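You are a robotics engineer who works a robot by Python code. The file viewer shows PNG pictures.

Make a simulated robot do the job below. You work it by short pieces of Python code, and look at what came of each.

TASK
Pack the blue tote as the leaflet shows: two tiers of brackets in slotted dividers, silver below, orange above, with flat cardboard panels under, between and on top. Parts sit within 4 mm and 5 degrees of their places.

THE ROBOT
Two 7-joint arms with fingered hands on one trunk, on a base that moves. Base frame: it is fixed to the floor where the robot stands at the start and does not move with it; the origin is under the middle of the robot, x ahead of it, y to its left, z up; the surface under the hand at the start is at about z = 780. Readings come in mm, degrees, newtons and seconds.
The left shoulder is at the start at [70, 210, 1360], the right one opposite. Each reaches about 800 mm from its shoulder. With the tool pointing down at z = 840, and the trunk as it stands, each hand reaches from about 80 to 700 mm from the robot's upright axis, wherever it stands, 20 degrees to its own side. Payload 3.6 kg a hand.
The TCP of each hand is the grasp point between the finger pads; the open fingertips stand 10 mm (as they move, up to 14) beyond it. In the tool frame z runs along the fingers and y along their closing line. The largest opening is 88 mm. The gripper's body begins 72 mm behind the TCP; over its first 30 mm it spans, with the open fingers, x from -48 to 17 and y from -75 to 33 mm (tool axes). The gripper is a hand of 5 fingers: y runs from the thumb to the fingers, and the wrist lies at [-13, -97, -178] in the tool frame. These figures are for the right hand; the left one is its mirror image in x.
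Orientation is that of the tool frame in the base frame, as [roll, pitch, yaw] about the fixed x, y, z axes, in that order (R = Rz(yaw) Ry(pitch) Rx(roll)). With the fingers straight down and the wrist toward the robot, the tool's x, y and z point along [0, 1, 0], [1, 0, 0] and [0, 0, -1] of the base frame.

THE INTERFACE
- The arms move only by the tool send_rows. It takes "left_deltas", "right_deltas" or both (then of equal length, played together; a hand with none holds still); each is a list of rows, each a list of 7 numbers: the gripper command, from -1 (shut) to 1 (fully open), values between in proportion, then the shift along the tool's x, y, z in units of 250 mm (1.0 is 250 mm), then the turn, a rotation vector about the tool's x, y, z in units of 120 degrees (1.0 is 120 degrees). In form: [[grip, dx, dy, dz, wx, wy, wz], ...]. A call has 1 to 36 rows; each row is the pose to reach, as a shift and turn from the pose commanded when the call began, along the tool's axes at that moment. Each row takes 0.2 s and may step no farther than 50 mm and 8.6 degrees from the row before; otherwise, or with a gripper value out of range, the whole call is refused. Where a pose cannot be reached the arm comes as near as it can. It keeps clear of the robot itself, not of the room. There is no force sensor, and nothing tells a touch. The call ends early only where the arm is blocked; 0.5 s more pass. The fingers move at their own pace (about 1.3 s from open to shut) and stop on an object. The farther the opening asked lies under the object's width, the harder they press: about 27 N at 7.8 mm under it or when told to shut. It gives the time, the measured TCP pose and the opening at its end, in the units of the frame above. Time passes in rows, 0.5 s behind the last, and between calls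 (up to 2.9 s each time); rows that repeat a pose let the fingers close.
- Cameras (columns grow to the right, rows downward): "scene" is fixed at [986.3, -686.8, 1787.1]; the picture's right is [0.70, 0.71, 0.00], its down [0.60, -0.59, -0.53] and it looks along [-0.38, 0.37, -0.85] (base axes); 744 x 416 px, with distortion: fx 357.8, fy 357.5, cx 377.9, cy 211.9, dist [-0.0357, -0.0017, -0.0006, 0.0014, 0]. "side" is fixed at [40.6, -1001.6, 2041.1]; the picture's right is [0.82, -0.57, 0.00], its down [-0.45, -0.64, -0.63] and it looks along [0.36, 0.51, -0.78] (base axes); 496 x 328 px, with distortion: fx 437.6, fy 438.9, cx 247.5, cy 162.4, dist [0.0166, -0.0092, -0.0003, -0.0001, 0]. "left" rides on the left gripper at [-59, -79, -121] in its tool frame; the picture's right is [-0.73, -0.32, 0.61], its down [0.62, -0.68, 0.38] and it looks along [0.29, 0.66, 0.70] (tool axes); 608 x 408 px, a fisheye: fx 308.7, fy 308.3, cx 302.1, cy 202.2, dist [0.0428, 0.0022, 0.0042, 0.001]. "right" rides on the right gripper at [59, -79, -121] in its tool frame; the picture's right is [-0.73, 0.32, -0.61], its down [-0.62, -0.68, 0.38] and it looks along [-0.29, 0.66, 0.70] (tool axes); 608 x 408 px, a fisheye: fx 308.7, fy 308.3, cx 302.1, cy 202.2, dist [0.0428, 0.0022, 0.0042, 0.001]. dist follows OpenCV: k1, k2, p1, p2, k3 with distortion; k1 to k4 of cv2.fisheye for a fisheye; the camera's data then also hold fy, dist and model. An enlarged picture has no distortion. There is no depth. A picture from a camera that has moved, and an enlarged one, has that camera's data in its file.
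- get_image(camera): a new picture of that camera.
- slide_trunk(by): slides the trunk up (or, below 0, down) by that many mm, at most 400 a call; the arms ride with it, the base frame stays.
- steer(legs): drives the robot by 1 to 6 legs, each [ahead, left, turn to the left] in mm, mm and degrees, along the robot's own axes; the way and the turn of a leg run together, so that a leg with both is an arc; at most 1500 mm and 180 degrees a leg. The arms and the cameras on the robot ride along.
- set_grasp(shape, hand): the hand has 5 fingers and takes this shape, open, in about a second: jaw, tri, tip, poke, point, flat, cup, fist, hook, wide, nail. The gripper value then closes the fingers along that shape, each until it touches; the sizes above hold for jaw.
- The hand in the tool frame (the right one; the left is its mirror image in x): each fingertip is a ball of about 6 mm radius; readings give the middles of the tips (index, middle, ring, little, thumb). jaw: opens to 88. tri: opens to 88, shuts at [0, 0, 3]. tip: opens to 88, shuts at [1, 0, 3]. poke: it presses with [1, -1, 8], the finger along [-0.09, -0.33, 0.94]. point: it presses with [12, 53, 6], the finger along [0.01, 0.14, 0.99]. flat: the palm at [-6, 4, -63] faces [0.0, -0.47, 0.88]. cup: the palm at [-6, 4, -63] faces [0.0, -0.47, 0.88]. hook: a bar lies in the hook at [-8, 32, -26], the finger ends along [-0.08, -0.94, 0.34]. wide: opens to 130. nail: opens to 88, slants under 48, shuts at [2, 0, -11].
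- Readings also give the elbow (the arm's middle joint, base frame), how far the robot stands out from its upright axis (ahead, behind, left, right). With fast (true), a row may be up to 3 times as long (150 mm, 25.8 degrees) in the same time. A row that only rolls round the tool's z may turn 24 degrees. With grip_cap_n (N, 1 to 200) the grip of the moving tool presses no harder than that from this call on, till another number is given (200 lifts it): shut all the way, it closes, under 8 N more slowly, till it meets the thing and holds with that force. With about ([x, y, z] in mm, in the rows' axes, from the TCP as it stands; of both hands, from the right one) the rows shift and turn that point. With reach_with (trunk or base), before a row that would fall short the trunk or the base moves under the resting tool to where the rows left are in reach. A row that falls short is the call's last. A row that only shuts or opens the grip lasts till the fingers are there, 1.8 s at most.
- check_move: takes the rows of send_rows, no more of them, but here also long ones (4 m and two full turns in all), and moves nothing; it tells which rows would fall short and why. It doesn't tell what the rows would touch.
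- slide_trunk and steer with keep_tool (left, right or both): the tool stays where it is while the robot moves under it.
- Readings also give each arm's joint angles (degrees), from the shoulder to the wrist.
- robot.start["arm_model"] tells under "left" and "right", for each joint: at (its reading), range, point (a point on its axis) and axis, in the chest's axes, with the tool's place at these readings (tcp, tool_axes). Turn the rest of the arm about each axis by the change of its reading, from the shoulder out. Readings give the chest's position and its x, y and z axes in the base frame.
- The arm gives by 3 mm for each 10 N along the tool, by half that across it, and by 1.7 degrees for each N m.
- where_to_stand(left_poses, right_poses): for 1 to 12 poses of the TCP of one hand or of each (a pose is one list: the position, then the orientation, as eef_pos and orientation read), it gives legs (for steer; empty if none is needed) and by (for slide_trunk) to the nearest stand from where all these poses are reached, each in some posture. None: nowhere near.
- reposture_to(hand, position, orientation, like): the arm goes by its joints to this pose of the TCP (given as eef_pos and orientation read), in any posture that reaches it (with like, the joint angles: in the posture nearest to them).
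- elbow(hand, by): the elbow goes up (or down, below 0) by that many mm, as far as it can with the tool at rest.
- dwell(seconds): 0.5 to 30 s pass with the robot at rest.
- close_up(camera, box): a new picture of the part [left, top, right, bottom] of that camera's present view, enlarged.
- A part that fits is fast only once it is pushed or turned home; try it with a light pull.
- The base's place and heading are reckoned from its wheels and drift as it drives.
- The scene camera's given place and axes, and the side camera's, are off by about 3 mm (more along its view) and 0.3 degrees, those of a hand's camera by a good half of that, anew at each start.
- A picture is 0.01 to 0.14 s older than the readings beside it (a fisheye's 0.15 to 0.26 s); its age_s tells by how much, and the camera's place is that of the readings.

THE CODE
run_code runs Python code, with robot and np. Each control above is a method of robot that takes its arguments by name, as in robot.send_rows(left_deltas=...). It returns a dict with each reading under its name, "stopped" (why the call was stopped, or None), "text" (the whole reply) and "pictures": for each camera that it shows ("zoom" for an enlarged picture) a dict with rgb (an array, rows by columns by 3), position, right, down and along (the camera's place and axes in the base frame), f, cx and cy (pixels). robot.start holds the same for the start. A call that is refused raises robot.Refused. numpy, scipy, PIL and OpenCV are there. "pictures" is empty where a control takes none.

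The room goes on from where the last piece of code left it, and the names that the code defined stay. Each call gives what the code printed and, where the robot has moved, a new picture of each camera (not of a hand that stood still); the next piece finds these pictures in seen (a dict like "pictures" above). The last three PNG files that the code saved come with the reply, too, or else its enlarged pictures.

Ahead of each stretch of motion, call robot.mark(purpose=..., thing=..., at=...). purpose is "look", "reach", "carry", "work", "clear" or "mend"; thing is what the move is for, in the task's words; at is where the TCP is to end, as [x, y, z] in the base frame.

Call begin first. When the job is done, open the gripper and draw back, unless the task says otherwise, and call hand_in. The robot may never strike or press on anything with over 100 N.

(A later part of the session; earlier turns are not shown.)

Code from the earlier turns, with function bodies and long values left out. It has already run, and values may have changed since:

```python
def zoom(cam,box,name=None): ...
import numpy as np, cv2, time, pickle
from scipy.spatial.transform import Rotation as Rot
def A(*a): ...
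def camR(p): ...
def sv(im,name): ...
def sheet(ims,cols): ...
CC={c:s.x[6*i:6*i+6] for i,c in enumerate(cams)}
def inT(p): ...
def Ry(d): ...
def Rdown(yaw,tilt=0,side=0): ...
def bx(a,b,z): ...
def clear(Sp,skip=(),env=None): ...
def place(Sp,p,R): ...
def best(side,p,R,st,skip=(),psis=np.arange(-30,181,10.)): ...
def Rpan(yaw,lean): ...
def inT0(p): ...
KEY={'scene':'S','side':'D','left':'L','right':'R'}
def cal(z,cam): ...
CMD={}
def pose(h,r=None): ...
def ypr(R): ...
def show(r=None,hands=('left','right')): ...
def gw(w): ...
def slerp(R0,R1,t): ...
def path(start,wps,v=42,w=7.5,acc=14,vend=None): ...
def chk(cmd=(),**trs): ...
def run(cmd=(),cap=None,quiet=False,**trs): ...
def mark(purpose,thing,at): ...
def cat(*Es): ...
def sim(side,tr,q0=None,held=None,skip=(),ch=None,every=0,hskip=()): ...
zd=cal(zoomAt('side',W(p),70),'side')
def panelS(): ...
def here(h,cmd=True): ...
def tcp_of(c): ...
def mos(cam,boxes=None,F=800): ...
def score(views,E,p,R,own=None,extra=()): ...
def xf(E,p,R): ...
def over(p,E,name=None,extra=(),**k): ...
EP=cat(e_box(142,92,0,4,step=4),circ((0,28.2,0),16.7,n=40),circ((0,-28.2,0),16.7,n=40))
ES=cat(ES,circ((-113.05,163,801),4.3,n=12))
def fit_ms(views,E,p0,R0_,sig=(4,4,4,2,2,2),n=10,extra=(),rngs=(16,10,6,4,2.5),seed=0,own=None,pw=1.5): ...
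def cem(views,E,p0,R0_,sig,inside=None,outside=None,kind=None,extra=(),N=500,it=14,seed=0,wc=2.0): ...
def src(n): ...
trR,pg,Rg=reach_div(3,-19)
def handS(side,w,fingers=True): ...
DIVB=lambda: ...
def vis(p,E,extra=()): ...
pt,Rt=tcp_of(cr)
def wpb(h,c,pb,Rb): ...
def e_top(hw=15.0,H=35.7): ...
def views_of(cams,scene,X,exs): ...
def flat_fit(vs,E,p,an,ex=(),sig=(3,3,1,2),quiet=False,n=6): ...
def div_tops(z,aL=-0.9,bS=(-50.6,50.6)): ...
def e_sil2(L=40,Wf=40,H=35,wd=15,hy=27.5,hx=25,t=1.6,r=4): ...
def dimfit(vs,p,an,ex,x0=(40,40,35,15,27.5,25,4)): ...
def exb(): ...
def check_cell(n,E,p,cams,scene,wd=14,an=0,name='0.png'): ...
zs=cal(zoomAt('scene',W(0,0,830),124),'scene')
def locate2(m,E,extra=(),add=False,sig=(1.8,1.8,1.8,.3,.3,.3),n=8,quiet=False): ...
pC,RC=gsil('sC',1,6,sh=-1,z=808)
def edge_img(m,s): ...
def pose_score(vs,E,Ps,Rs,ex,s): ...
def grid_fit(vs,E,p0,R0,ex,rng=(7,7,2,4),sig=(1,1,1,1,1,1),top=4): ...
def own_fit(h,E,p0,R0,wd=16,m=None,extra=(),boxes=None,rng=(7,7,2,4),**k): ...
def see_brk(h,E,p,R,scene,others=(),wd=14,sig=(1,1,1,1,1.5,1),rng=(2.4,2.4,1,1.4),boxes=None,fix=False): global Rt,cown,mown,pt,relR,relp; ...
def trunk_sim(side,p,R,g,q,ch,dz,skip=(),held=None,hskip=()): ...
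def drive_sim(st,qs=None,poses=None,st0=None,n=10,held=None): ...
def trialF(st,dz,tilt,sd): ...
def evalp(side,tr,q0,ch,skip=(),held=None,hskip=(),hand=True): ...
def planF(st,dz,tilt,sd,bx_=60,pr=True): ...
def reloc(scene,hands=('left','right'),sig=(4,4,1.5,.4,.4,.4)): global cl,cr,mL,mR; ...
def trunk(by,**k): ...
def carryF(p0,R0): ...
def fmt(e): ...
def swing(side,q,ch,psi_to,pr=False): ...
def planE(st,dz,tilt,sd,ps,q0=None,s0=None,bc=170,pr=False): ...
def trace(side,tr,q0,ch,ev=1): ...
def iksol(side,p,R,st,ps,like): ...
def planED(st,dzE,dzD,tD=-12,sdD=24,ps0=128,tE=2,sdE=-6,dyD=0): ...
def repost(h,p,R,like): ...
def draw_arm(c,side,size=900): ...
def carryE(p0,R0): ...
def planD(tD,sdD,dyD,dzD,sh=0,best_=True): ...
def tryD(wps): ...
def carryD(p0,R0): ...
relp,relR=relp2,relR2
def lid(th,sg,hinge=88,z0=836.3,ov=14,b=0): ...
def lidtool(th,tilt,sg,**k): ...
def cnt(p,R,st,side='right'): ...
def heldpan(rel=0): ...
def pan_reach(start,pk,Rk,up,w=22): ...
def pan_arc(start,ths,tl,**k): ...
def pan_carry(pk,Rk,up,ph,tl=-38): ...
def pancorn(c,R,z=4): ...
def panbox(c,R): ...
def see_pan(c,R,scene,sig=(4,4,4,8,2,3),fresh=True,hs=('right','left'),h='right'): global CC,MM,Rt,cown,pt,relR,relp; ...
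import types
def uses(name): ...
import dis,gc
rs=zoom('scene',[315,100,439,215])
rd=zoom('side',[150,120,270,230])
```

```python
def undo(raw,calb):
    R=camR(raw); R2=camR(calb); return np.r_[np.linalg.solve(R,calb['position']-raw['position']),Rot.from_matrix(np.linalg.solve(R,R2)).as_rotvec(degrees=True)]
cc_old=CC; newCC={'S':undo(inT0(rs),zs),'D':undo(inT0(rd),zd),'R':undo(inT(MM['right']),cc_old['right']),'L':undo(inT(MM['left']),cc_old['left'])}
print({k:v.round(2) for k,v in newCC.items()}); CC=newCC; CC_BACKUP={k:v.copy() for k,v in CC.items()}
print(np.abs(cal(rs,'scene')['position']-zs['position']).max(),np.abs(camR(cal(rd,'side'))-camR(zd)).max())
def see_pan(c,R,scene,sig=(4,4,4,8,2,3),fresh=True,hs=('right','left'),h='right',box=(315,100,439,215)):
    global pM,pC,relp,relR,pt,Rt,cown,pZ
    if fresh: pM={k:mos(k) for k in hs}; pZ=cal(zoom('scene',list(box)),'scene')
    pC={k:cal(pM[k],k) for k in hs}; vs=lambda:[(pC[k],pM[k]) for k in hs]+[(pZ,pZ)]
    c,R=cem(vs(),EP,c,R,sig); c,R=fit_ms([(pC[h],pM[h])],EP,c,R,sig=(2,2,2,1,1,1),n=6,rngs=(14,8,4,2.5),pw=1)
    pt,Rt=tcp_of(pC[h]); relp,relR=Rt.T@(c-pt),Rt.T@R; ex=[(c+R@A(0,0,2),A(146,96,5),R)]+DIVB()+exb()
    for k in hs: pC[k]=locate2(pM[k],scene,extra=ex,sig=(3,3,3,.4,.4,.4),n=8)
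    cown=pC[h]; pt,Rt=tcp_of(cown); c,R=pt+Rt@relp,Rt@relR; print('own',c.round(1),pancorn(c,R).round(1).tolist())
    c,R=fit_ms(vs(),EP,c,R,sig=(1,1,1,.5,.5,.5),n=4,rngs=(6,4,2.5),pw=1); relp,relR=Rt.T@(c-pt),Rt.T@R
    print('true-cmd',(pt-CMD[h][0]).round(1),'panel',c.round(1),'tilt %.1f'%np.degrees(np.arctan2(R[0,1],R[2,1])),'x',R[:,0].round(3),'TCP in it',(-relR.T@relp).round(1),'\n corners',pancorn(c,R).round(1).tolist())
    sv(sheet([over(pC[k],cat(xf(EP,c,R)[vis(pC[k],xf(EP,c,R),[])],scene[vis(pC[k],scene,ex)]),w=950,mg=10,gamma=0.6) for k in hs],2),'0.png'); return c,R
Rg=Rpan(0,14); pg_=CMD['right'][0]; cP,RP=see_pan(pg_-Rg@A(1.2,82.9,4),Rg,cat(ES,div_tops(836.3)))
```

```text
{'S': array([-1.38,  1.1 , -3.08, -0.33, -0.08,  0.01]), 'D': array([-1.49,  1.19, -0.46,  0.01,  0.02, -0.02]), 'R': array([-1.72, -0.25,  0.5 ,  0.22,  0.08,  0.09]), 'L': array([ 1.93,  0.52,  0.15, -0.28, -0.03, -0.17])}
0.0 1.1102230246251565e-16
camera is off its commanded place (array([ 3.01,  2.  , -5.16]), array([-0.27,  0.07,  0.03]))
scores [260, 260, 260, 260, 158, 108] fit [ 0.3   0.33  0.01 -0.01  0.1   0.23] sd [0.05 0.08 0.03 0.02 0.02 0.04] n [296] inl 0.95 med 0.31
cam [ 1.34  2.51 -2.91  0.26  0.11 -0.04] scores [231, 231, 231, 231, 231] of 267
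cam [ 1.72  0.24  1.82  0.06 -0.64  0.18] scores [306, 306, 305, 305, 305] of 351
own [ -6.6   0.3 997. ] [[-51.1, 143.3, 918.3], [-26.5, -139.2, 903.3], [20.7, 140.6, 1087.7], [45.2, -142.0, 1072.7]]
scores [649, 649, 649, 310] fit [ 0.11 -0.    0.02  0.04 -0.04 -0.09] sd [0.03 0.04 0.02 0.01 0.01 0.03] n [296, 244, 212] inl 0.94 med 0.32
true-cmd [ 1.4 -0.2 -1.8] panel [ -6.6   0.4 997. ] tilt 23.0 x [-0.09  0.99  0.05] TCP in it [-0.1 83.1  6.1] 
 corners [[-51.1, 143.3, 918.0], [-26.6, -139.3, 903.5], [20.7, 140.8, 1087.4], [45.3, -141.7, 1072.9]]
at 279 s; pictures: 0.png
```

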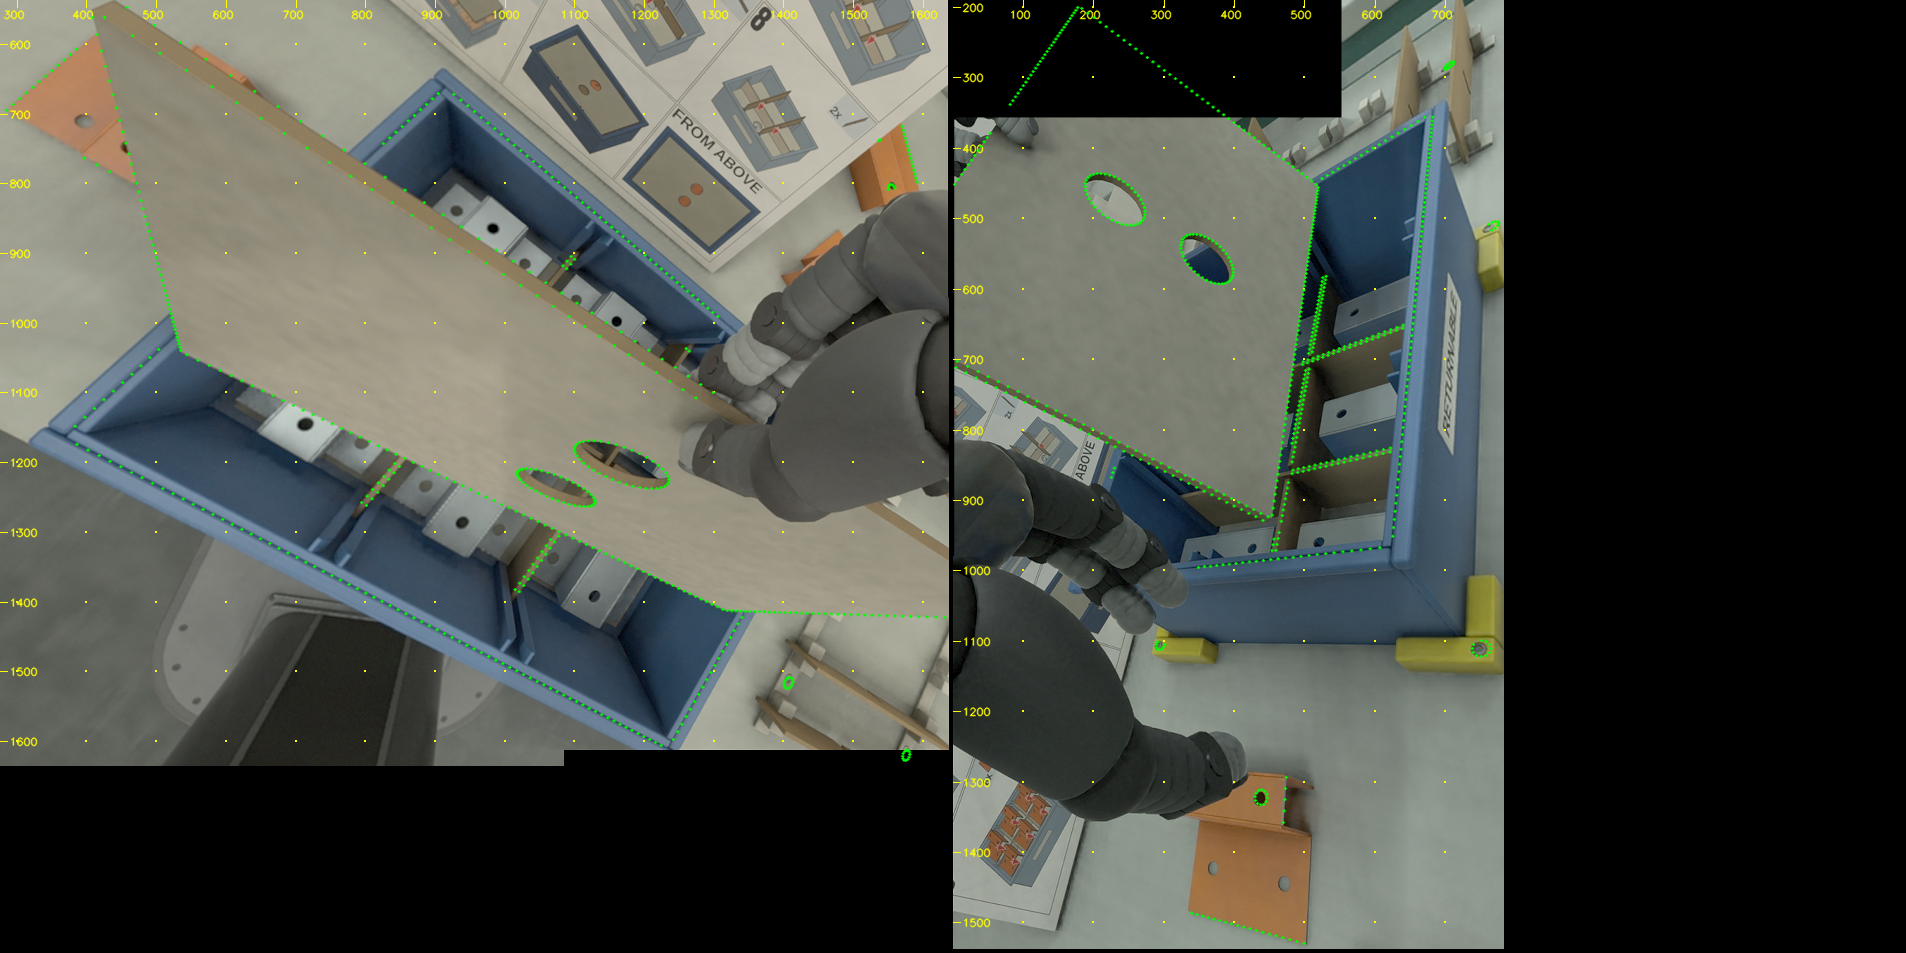

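```python
def pan_pose(th,hinge=-86,z=836.3,b=0):
    R=Rpan(0,th); e=A(hinge,b,z)   # lower-face bottom edge
    return e-R@A(0,-92,4),R
def pan_cmd(th,droop=0,**k):
    c,R=pan_pose(th,**k); pT=c-R@relR.T@relp   # true TCP
    Rtrue=Ry(0)@Rot.from_rotvec(np.radians(droop)*A(0,1,0)).as_matrix()@R@relR.T
    dp=pt-CMD['right'][0]; dR=Rt@CMD['right'][1].T
    return pT-dp,dR.T@Rtrue
print(pancorn(*pan_pose(38,-82,846)).round(1)); p1,R1=pan_cmd(38,droop=3,hinge=-80,z=847); print(p1.round(1),ypr(R1).round(1),R1[:,2].round(2))
s=here('right'); t=path(s,[dict(p=p1,R=R1)],v=16,w=3.2,acc=6)
rp,rR=relp.copy(),relR.copy(); hp=place(panelS(),rp,rR)
sim('right',t,held=hp,every=1); x=chk(right=t)
```

```text
[[ -82.   142.   846. ]
 [ -82.  -142.   846. ]
 [  31.3  142.   991. ]
 [  31.3 -142.   991. ]]
[ 28.    0.1 985.5] [ -7.6 -41.8  -5.7] [-0.67 -0.01 -0.74]
right 8 rows arm (204.8, 'fin1')@7 self (124.0, 'chest')@0 hand (83.2, 'toteF')@7 held (1.9, 'rib4')@7 short 0.0 psi [110, 110, 110, 110, 109, 109, 109, 109] end [  83.   23. -124.  106.   77.  -59.  109.]
    0 [  30.    0. 1067.] ((312.4, 'leaf'), (124.0, 'chest'), (167.9, 'toteF'), (10.5, 'toteR')) [  94.   25. -123.  127.   63.  -70.  127.]
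    1 [  30.    0. 1057.] ((299.5, 'leaf'), (131.3, 'chest'), (158.1, 'toteF'), (9.5, 'toteR')) [  93.   25. -124.  124.   64.  -68.  125.]
    2 [  29.    0. 1043.] ((281.9, 'leaf'), (142.0, 'chest'), (144.0, 'toteF'), (5.7, 'toteL')) [  91.   25. -124.  121.   66.  -66.  122.]
    3 [  29.    0. 1028.] ((263.0, 'fin1'), (153.8, 'chest'), (128.6, 'toteF'), (5.9, 'toteL')) [  89.   25. -124.  118.   69.  -64.  119.]
    4 [  29.    0. 1013.] ((243.5, 'fin1'), (166.6, 'chest'), (112.9, 'toteF'), (6.0, 'toteL')) [  87.   24. -124.  114.   71.  -62.  116.]
    5 [  28.    0. 1000.] ((224.4, 'fin1'), (166.1, 'chest'), (98.0, 'toteF'), (6.1, 'toteL')) [  85.   24. -125.  110.   74.  -60.  113.]
    6 [ 28.   0. 991.] ((211.8, 'fin1'), (165.2, 'chest'), (88.4, 'toteF'), (4.4, 'rib3')) [  83.   24. -125.  108.   76.  -60.  110.]
    7 [ 28.   0. 986.] ((204.8, 'fin1'), (164.7, 'chest'), (83.2, 'toteF'), (1.9, 'rib4')) [  83.   23. -124.  106.   77.  -59.  109.]
check(8 rows): every row is in reach
at 279 s; pictures: scene, side
```

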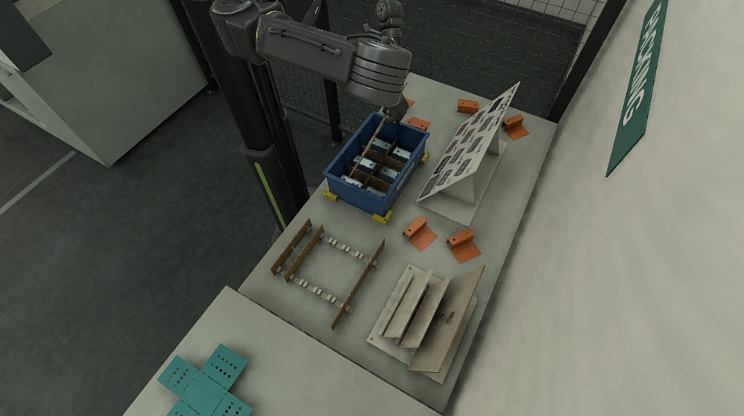

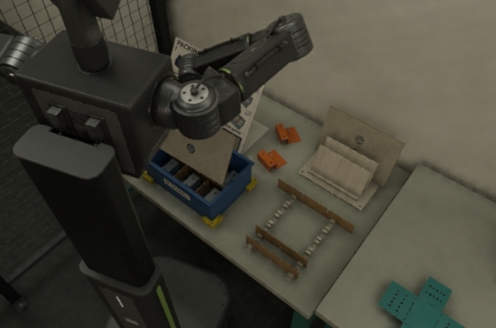

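```python
p1,R1=pan_cmd(38,droop=3,hinge=-79,z=849); t=path(here('right'),[dict(p=p1,R=R1)],v=16,w=3.2,acc=6)
mark('carry','second cardboard panel',A(60,0,925))
r=run(cmd=('right',),right=t)
cP,RP=see_pan(*pan_pose(38,-79,849),cat(ES,div_tops(836.3)),sig=(4,5,5,5,3,3))
```

```text
t 280.8 stopped None stand [-311.1  -51.3   17.7 1403. ]
  right [ 29.7   0.5 988.1] [ -7.6 -41.6  -5.8] w 0.0 q [  83.   24. -124.  108.   77.  -60.  109.] psi 110
   err [0.7 0.3 0.6] [-0.05 -0.24 -0.  ]
scores [267, 266, 265, 265, 161, 135] fit [ 0.81 -0.37  0.09 -0.08 -0.17  0.17] sd [0.05 0.09 0.03 0.02 0.02 0.04] n [297] inl 0.95 med 0.22
cam [ 1.66 -1.44  0.3   0.18  0.17 -0.57] scores [220, 217, 217, 217, 217] of 321
cam [ 0.54  0.18  2.46 -0.02 -0.37  0.07] scores [166, 166, 166, 166, 166] of 191
own [-25.   -1.4 926.7] [[-82.6, 140.8, 855.3], [-76.2, -143.0, 849.5], [32.5, 140.5, 998.8], [38.9, -143.3, 993.0]]
scores [574, 574, 574, 393] fit [ 0.08 -0.17  0.02 -0.   -0.02  0.03] sd [0.03 0.04 0.02 0.01 0.01 0.03] n [296, 236, 193] inl 0.83 med 0.35
true-cmd [ 3.  -0.9 -0.1] panel [-25.1  -1.3 926.5] tilt 38.7 x [-0.02  1.    0.02] TCP in it [ 0.5 83.2  6.4] 
 corners [[-82.6, 141.0, 855.2], [-76.4, -142.9, 849.3], [32.5, 140.6, 998.7], [38.8, -143.3, 992.9]]
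at 281 s; pictures: scene, right, side, 0.png
```

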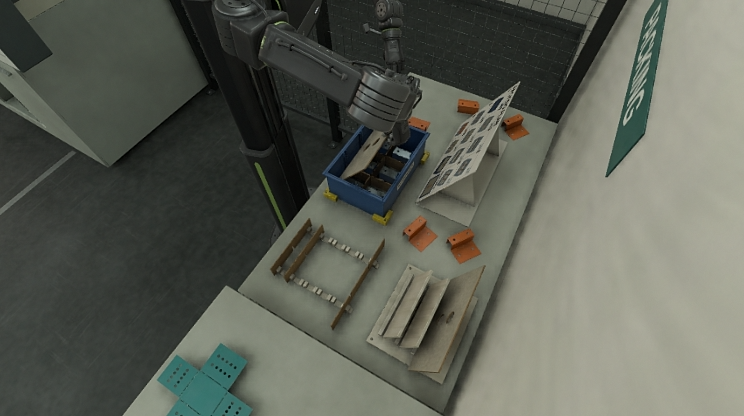

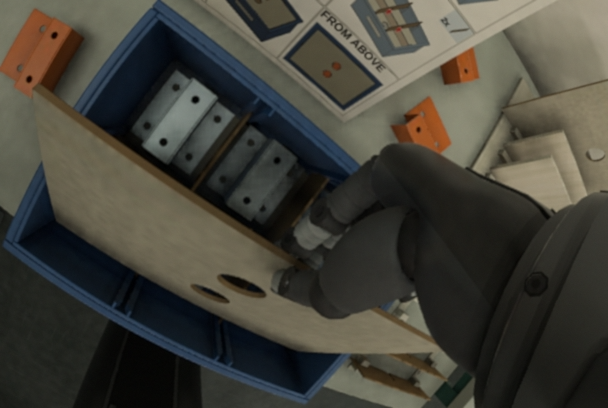

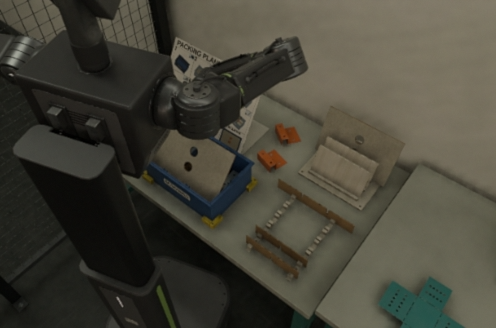

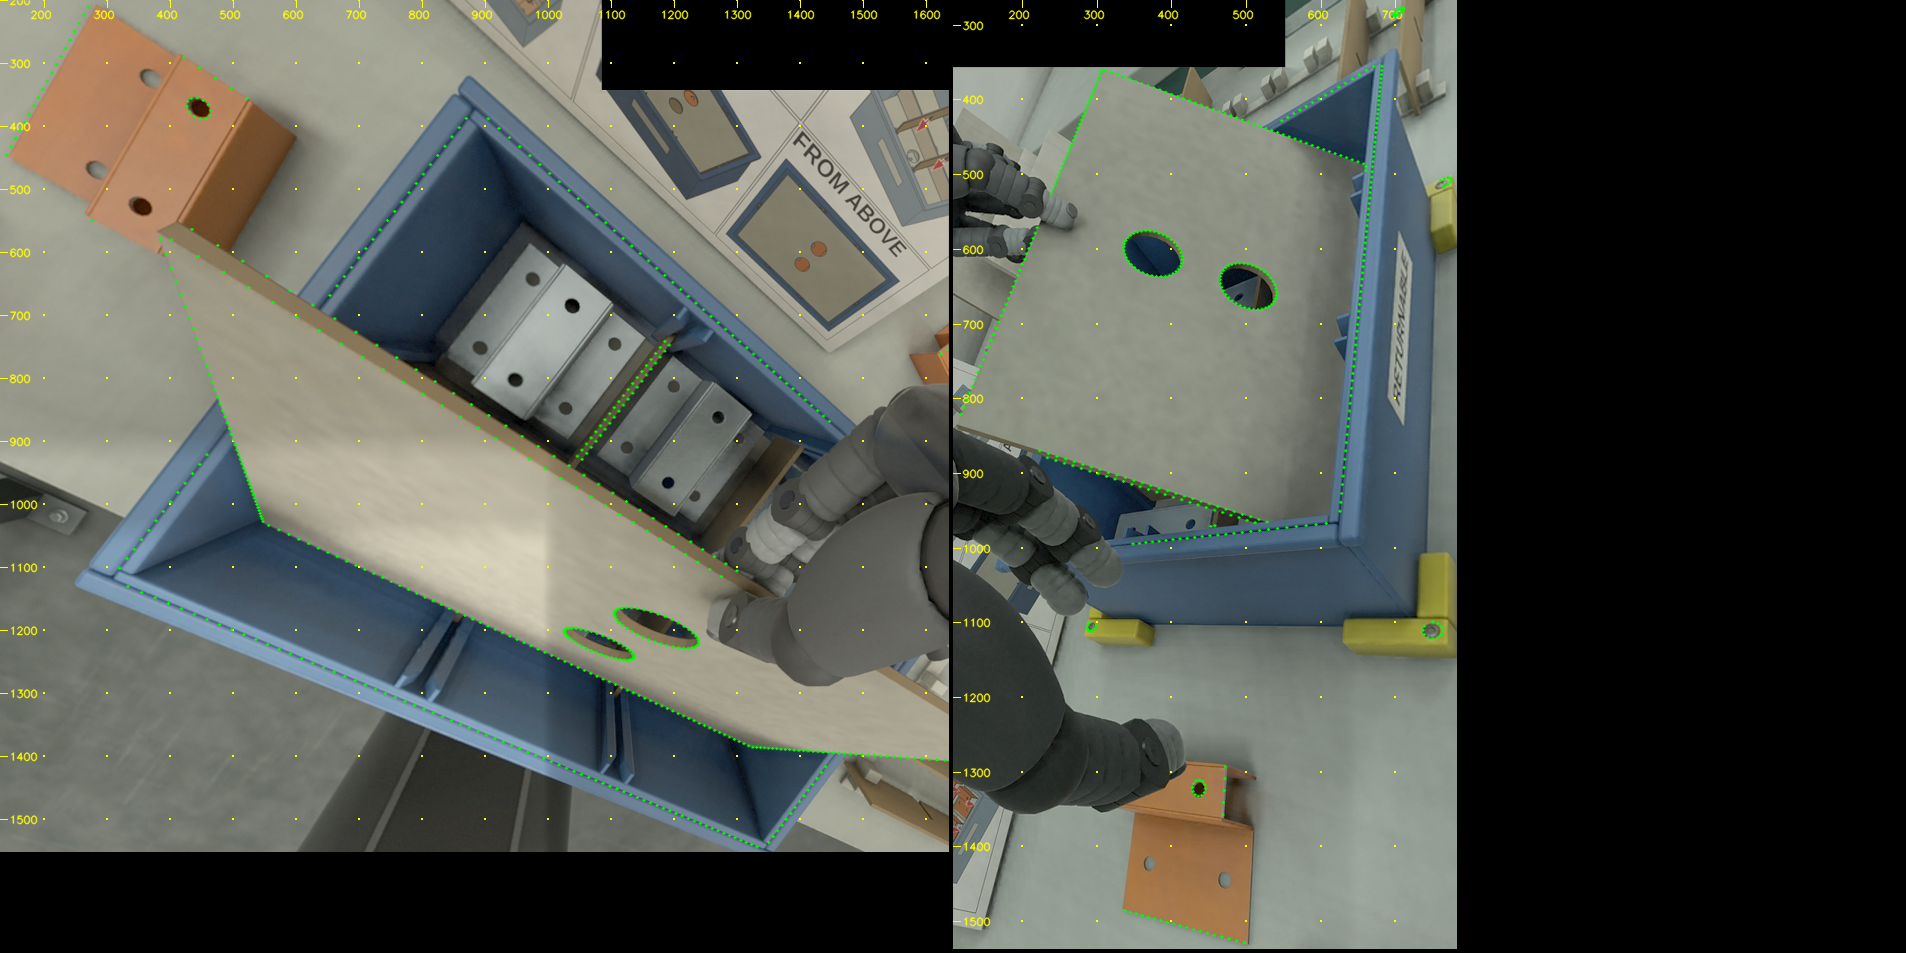

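```python
def lid_setup():
    global pin_p,pin_t,dp_,Rh0
    pin_p=(-relR.T@relp)+relR.T@A(0,0,3); pin_p[2]=2; pin_t=relp+relR@pin_p; dp_=pt-CMD['right'][0]
def lid_cmd(th,Rc,**k):
    c,R=pan_pose(th,**k); Rtrue=(Rt@CMD['right'][1].T)@Rc
    return c+R@pin_p-Rtrue@pin_t-dp_,Rc
def tiltby(R,d): return Rot.from_rotvec(np.radians(d)*A(0,1,0)).as_matrix()@R
lid_setup(); _,Rsq=pan_cmd(38.7,0); print(pin_p.round(1),pin_t.round(1),ypr(Rsq).round(1),ypr(tiltby(Rsq,3)).round(1))
t=[(*lid_cmd(th,Rc,hinge=hg,z=z,b=b),-1) for th,Rc,hg,z,b in [(39.5,slerp(CMD['right'][1],tiltby(Rsq,1),0.5),-82,847,-0.6),(40.5,tiltby(Rsq,2),-86,841,0),(41.5,tiltby(Rsq,3),-89,836.3,0),(44.5,tiltby(Rsq,3.3),-90,836.3,0),(47,tiltby(Rsq,3.6),-90.5,836.3,0),(48,tiltby(Rsq,3.7),-90.5,836.3,0)]]
for p,R,g in t: print(p.round(1),ypr(R).round(1))
sim('right',t); r=run(cmd=('right',),right=t)
cP,RP=see_pan(*pan_pose(48,-90.5),cat(ES,div_tops(836.3)),sig=(3,3,3,2,2,2))
```

```text
[ 0.4 80.2  2. ] [-0.5 -4.2  3.2] [ -9.9 -41.6  -7.3] [-10.4 -44.6  -8. ]
[ 28.3   0.9 980.8] [ -8.8 -42.2  -6.6]
[ 26.6   1.4 972.7] [-10.2 -43.6  -7.8]
[ 25.9   1.4 966. ] [-10.4 -44.6  -8. ]
[ 31.6   1.4 959.9] [-10.4 -44.9  -8.1]
[ 36.4   1.4 954.6] [-10.5 -45.2  -8.2]
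[ 38.4   1.4 952.4] [-10.5 -45.3  -8.2]
right 6 rows arm (160.8, 'fin1')@5 self (159.7, 'chest')@5 hand (46.8, 'toteF')@5 held - short 0.0 psi [109, 109, 109, 109, 109, 109] end [  78.   22. -124.   97.   82.  -58.  101.]
t 282.3 stopped None stand [-311.1  -51.3   17.7 1403. ]
  right [ 37.8   1.6 954. ] [-10.4 -45.1  -8.2] w 0.0 q [  78.   22. -124.   98.   82.  -58.  102.] psi 109
   err [-0.7  0.2  1.7] [-0.05 -0.14  0.11]
scores [264, 264, 264, 263, 165, 139] fit [ 0.71 -0.05 -0.01  0.   -0.2  -0.14] sd [0.04 0.07 0.03 0.02 0.01 0.03] n [289] inl 0.97 med 0.17
cam [ 2.35  2.2   0.1   0.29  0.09 -0.2 ] scores [212, 210, 210, 161, 154] of 317
cam [ 0.52  0.15  2.58 -0.02 -0.36  0.06] scores [171, 171, 171, 171, 171] of 200
own [-26.3  -1.6 901.3] [[-90.8, 140.6, 836.1], [-91.4, -143.4, 835.6], [44.2, 140.1, 961.1], [43.7, -143.9, 960.6]]
scores [592, 592, 592, 538] fit [ 0.05 -0.17  0.03  0.02 -0.02 -0.01] sd [0.03 0.04 0.02 0.02 0.01 0.02] n [288, 214, 172] inl 0.91 med 0.22
true-cmd [ 0.4 -2.9  0.9] panel [-26.4  -1.6 901.2] tilt 47.2 x [0. 1. 0.] TCP in it [ 0.3 83.3  6.1] 
 corners [[-90.9, 140.6, 835.9], [-91.5, -143.4, 835.6], [44.1, 140.2, 960.9], [43.6, -143.8, 960.5]]
at 282 s; pictures: scene, right, side, 0.png
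```

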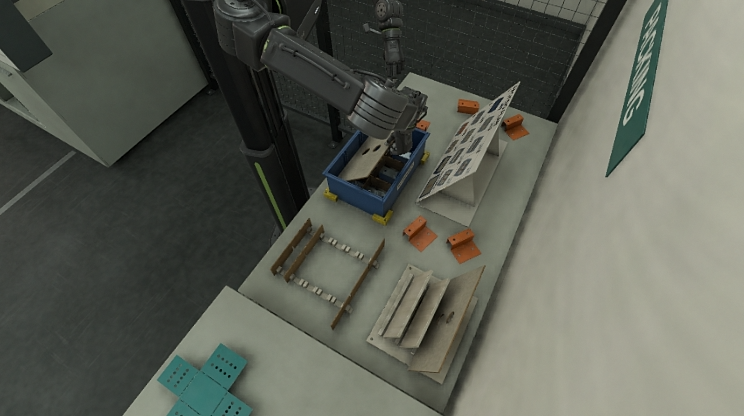

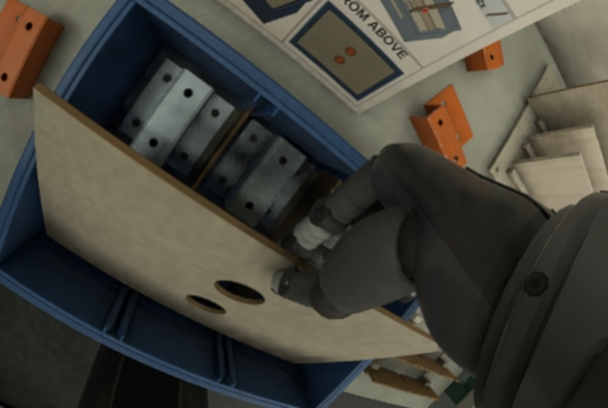

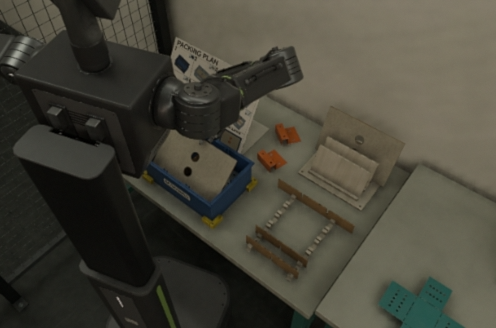

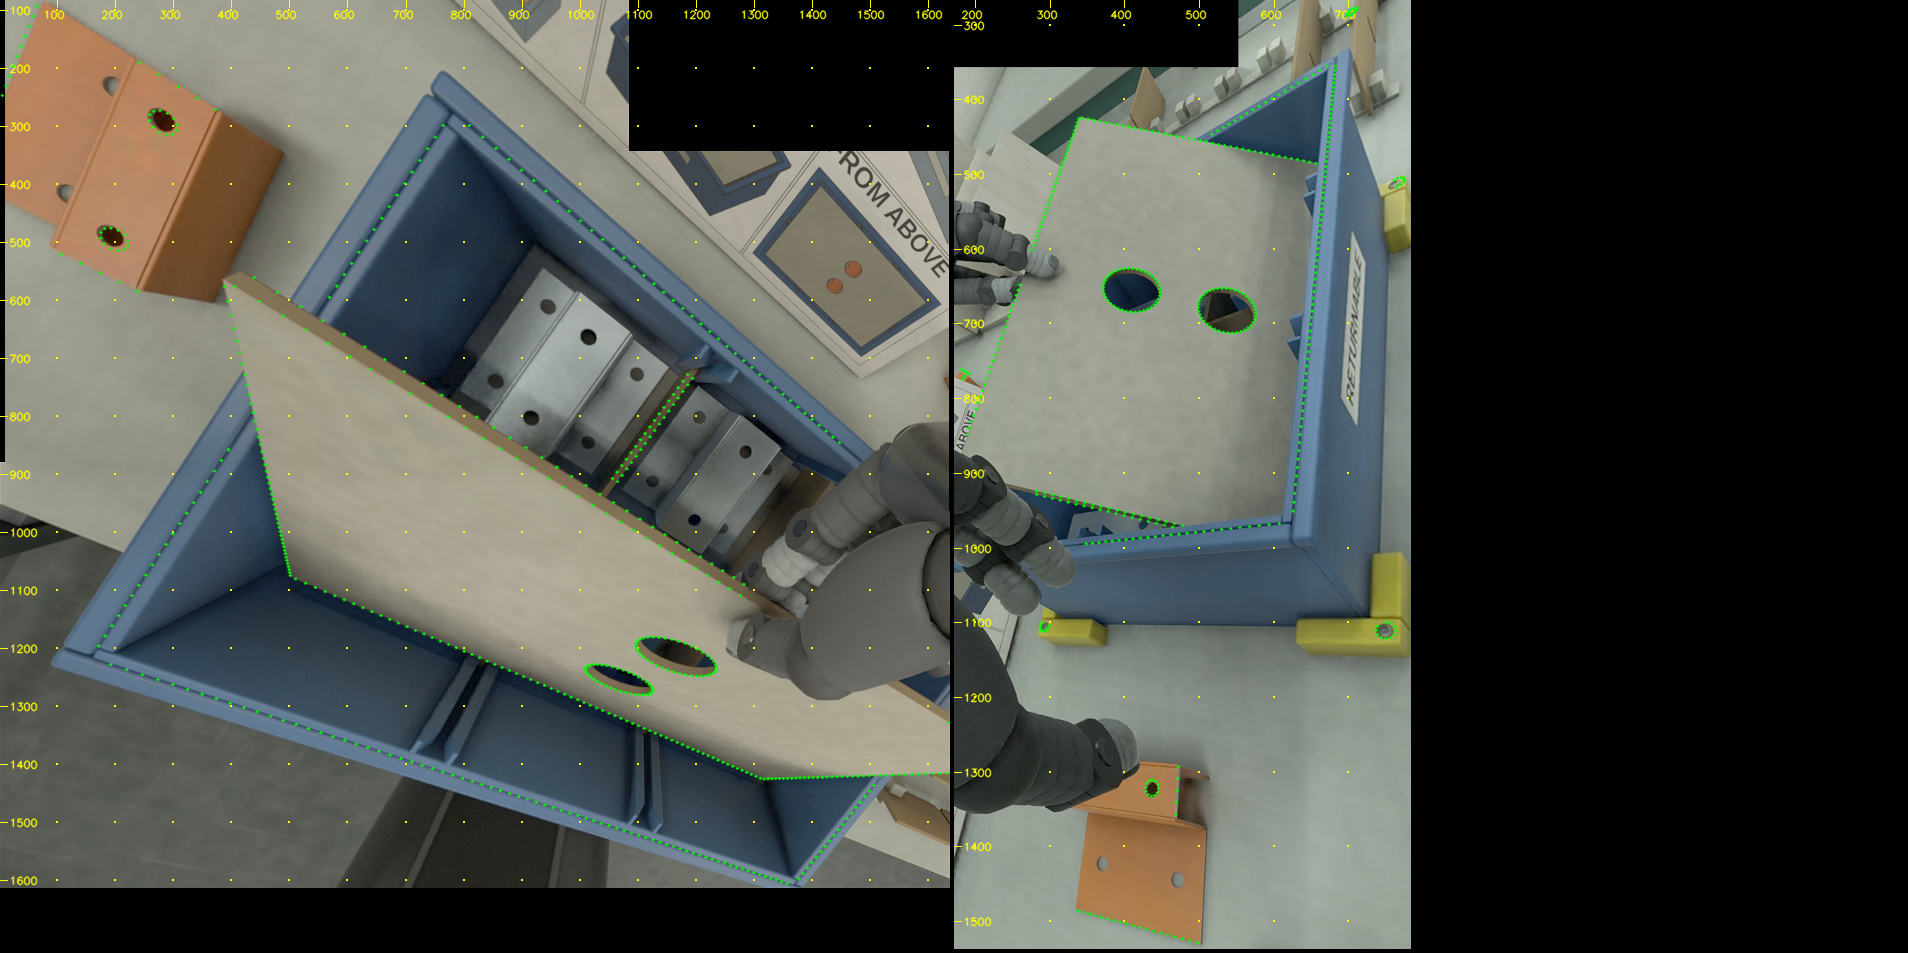

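```python
lid_setup(); Rc0=CMD['right'][1]
t=[(*lid_cmd(th,Rc0,hinge=hg,b=b),-1) for th,hg,b in [(48.5,-90.6,0.3),(50.5,-90.5,0.4),(53,-90.5,0.4),(56,-90.5,0.3),(58.5,-90.5,0.2),(60.3,-90.5,0.2),(61,-90.5,0.2)]]
for p,R,g in t: print(p.round(1),clear(place(handS('right',4),p+dp_,R)))
sim('right',t); r=run(cmd=('right',),right=t)
cP,RP=see_pan(*pan_pose(61,-90.5),cat(ES,div_tops(836.3)),sig=(3,3,3,2,2,2))
```

```text
[ 41.7   3.5 950.1] (42.6, 'toteF')
[ 45.7   3.6 945.6] (37.0, 'toteF')
[ 50.4   3.6 939.7] (30.0, 'toteF')
[ 55.8   3.5 932.4] (21.7, 'toteF')
[ 59.9   3.4 926.2] (15.0, 'toteF')
[ 62.7   3.4 921.5] (10.3, 'toteF')
[ 63.8   3.4 919.7] (8.4, 'toteF')
right 7 rows arm (120.2, 'fin1')@6 self (153.5, 'chest')@6 hand (8.6, 'toteF')@6 held - short 0.1 psi [109, 109, 109, 109, 109, 110, 110] end [  73.   20. -123.   86.   84.  -56.   93.]
t 284.0 stopped None stand [-311.1  -51.3   17.7 1405. ]
  right [ 64.6   2.4 919.8] [-10.5 -45.4  -8.3] w 0.0 q [  73.   20. -124.   86.   84.  -56.   93.] psi 111
   err [ 0.8 -1.   0.1] [-0.03  0.15  0.08]
scores [261, 261, 261, 195, 167, 118] fit [ 0.25  0.14 -0.02 -0.02 -0.03 -0.02] sd [0.04 0.05 0.03 0.02 0.02 0.02] n [292] inl 0.93 med 0.19
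cam [-0.92  0.06 -1.98  0.42  0.65 -0.2 ] scores [102, 99, 97, 97, 97] of 291
cam [ 0.37 -0.13  2.36 -0.04 -0.34  0.05] scores [193, 193, 193, 192, 192] of 225
own [-10.3   3.1 884.7] [[-90.3, 144.1, 835.9], [-86.9, -139.9, 836.5], [70.1, 146.2, 926.0], [73.6, -137.8, 926.6]]
scores [423, 423, 393, 279] fit [-0.03 -0.02 -0.01 -0.01  0.01  0.02] sd [0.03 0.04 0.02 0.02 0.01 0.02] n [292, 156, 159] inl 0.71 med 0.40
true-cmd [1.5 0.5 1.6] panel [-10.4   3.1 884.7] tilt 60.7 x [-0.01  1.   -0.  ] TCP in it [-0.2 83.8  5.2] 
 corners [[-90.3, 144.1, 836.0], [-86.9, -139.9, 836.4], [70.1, 146.1, 926.1], [73.5, -137.9, 926.6]]
at 284 s; pictures: scene, right, side, 0.png
```

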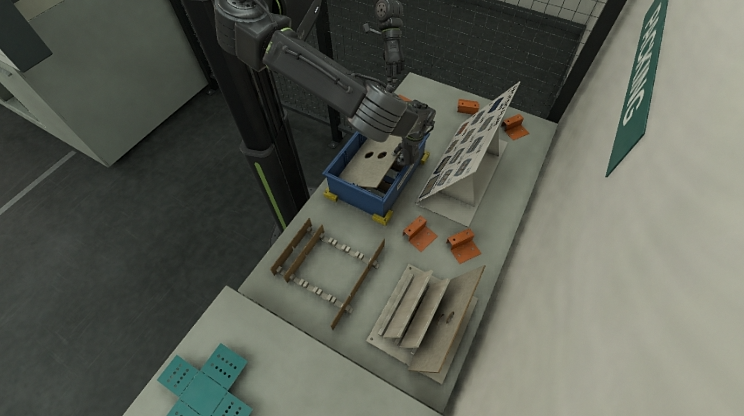

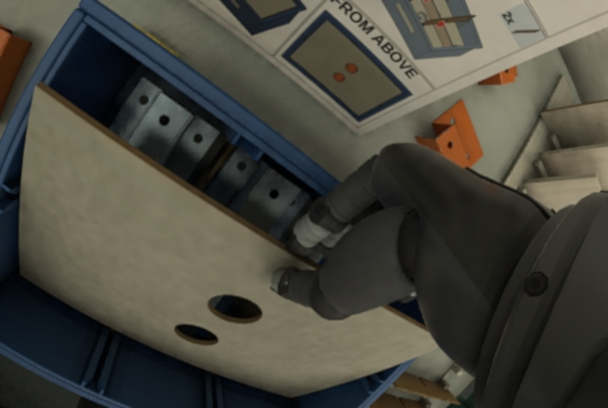

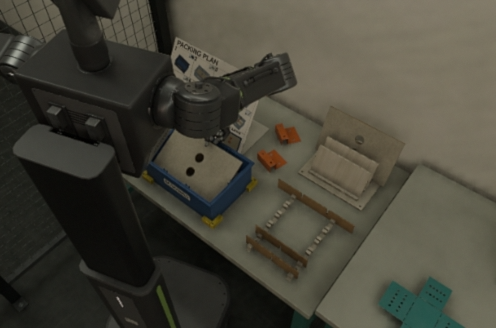

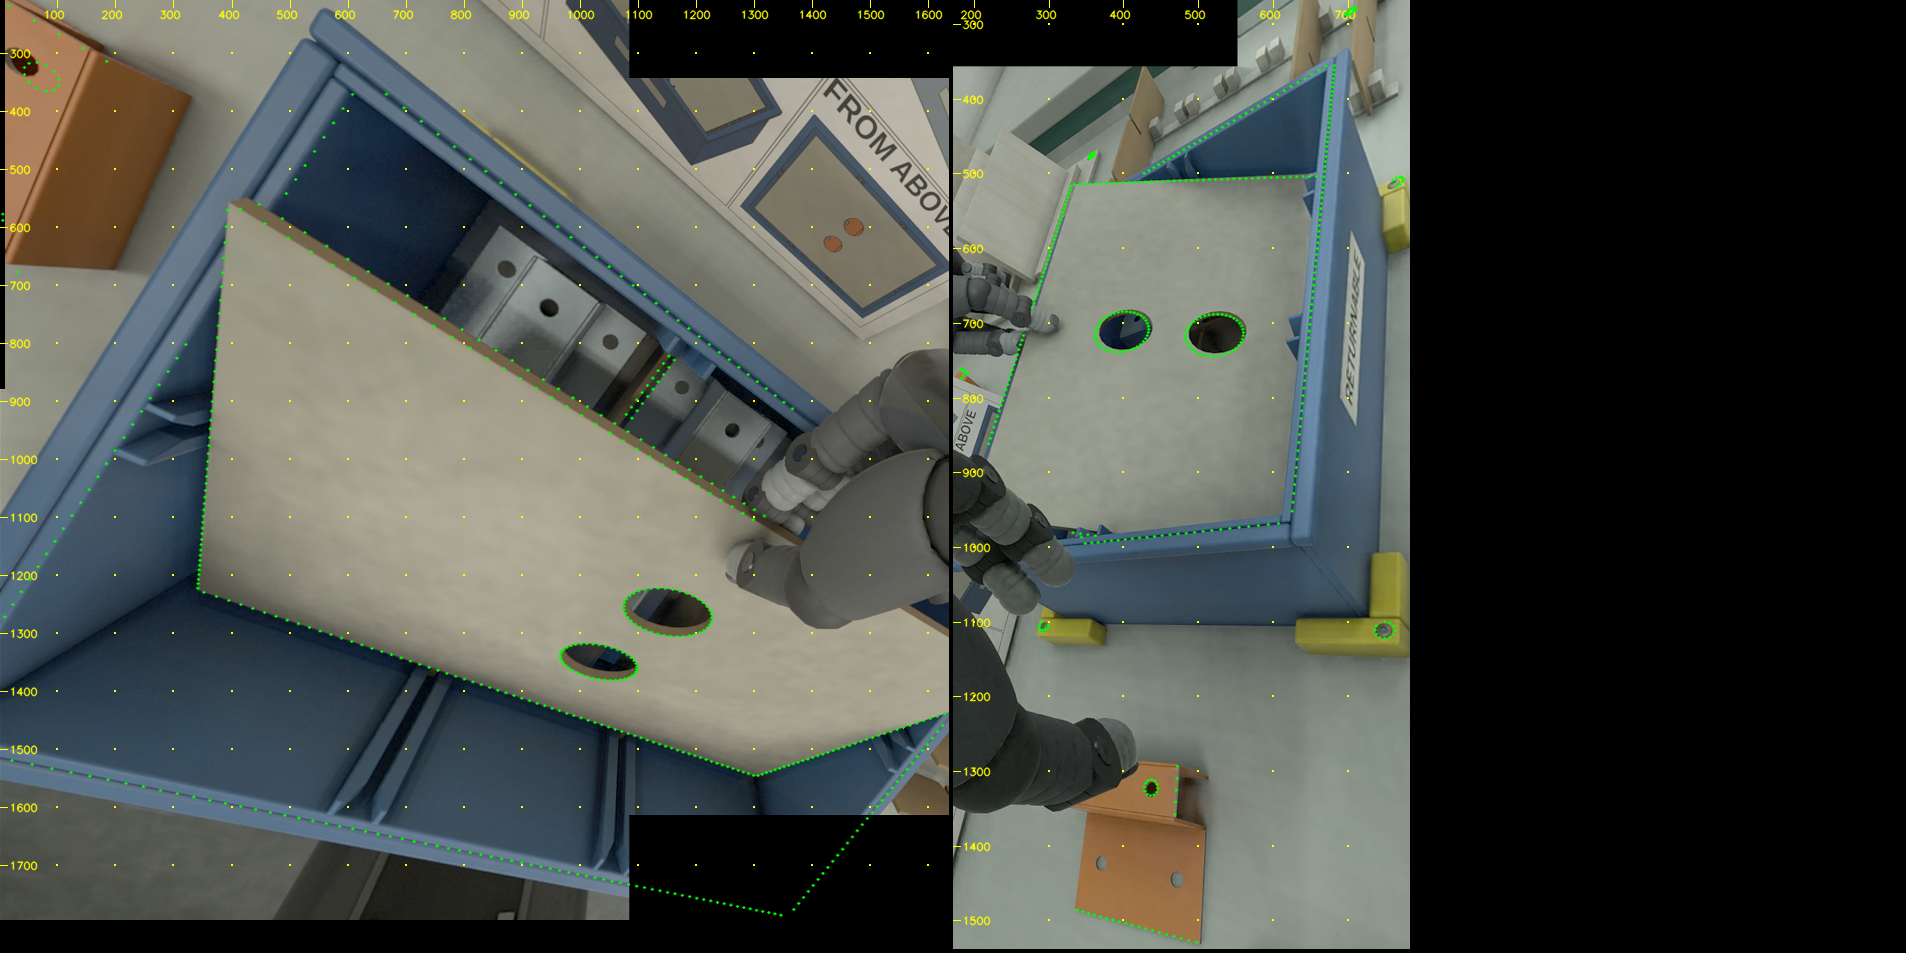

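```python
p0,R0,_=here('right'); u=A(0.87,0,0.49)
t=[(p0,R0,gw(11))]+path((p0,R0,gw(11)),[dict(p=p0+22*u,g=gw(15),r=8,v=14),dict(p=p0+A(34,-6,62),R=slerp(R0,Rdown(0,-10),0.45),g=gw(22))],v=24,w=4.5,acc=9)
for p,R,g in t: print(p.round(1),round((g+1)*44),clear(place(handS('right',(g+1)*44),p+A(1,0,0),R)))
sim('right',t)
mark('clear','second cardboard panel',t[-1][0]); r=run(cmd=('right',),right=t)
```

```text
[ 63.8   3.4 919.7] 11 (5.8, 'toteF')
[ 71.    3.4 923.8] 13 (8.7, 'toteF')
[ 82.    3.2 931.2] 15 (13.8, 'toteF')
[ 86.6   1.9 943.4] 17 (24.1, 'toteF')
[ 90.5   0.3 956.7] 19 (37.2, 'toteF')
[ 94.1  -1.2 969.3] 20 (50.0, 'toteF')
[ 96.6  -2.2 977.8] 21 (58.9, 'toteF')
[ 97.8  -2.6 981.7] 22 (62.9, 'toteF')
right 8 rows arm (119.5, 'fin1')@1 self (152.8, 'chest')@0 hand (5.8, 'toteF')@0 held - short 0.0 psi [110, 110, 110, 111, 112, 113, 113, 113] end [  85.   24. -127.  103.   67.  -59.  110.]
t 286.9 stopped None stand [-311.1  -51.3   17.7 1405. ]
  right [ 96.9  -2.6 980.6] [ -4.4 -29.5  -3.1] w 20.4 q [  85.   24. -127.  104.   66.  -59.  111.] psi 114
   err [-0.9  0.  -1.1] [ 0.11 -0.09  0.15]
at 287 s; pictures: scene, right, side
```

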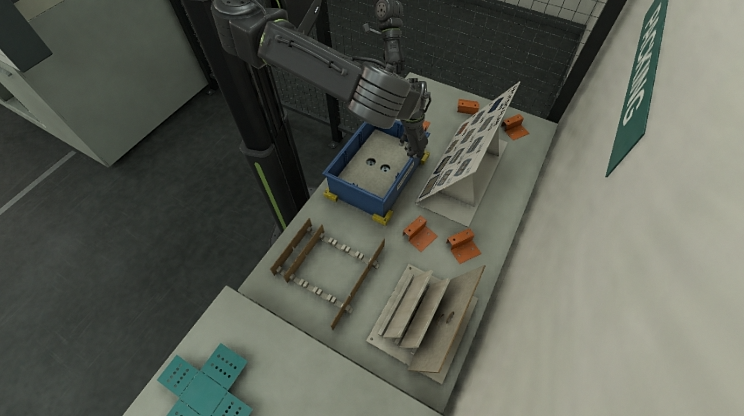

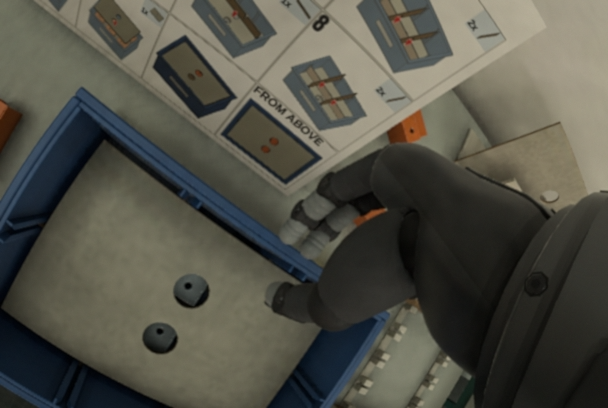

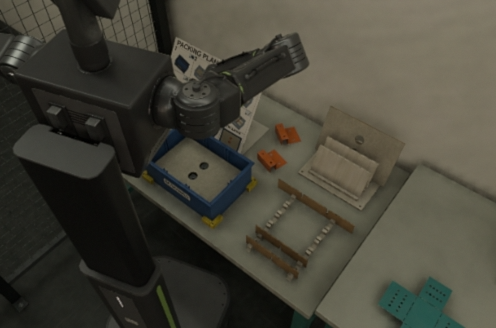

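```python
pM={k:mos(k) for k in ('right','left')}; pZ=cal(zoom('scene',[315,100,439,215]),'scene'); pC={k:locate2(pM[k],ES,sig=(3,3,3,.4,.4,.4),extra=[bx((-95,95),(-144,144),(790,840))] if 0 else ()) for k in pM}
vs=[(pC[k],pM[k]) for k in pM]+[(pZ,pZ)]
for th in (70,80,90):
    c,R=cem(vs,EP,*pan_pose(th,-86 if th<85 else -92),(4,5,3,4,1,2)); c,R=fit_ms(vs,EP,c,R,sig=(1,1,1,1,1,1),n=4,rngs=(10,6,4,2.5),pw=1); print(th,score(vs,EP,c,R,None,()),c.round(1),pancorn(c,R).round(1).tolist())
    if th==70 or score(vs,EP,c,R,None,())>best[0]: best=(score(vs,EP,c,R,None,()),c,R)
_,cP,RP=best; sv(sheet([over(c_,xf(EP,cP,RP),w=640,mg=50,gamma=0.6) for c_,m in vs],3),'0.png')
```

```text
cam [ 1.24 -0.98  2.97 -0.13 -0.05 -0.4 ] scores [163, 163, 163, 162, 162] of 305
cam [-2.45  0.21  3.55 -0.06  0.34 -0.22] scores [241, 241, 241, 241, 241] of 299
scores [319, 318, 298, 295] fit [ 0.22  0.66  0.53 -0.53  0.08 -0.11] sd [0.06 0.04 0.06 0.04 0.04 0.03] n [201, 243, 127] inl 0.55 med 0.89
70 318.7155819415864 [ 11.6   4.8 872.1] [[-75.7, 146.7, 842.2], [-74.9, -137.3, 841.4], [100.5, 147.0, 895.1], [101.3, -137.0, 894.3]]
scores [318, 318, 318, 312] fit [-0.05  0.25  0.15  0.29  0.02  0.05] sd [0.06 0.05 0.06 0.05 0.04 0.03] n [231, 162, 78] inl 0.67 med 0.54
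80 317.73973720279764 [  0.5  -1.6 838.5] [[-90.4, 141.1, 836.4], [-92.6, -142.8, 836.8], [93.5, 139.7, 832.3], [91.3, -144.3, 832.7]]
scores [318, 318, 318, 313] fit [-0.1   0.26 -0.    0.17  0.06  0.04] sd [0.06 0.05 0.06 0.05 0.04 0.03] n [231, 162, 78] inl 0.67 med 0.54
90 317.7373343960097 [  0.5  -1.6 838.5] [[-90.4, 141.1, 836.4], [-92.6, -142.8, 836.8], [93.5, 139.7, 832.3], [91.3, -144.3, 832.7]]
at 287 s; pictures: 0.png
```

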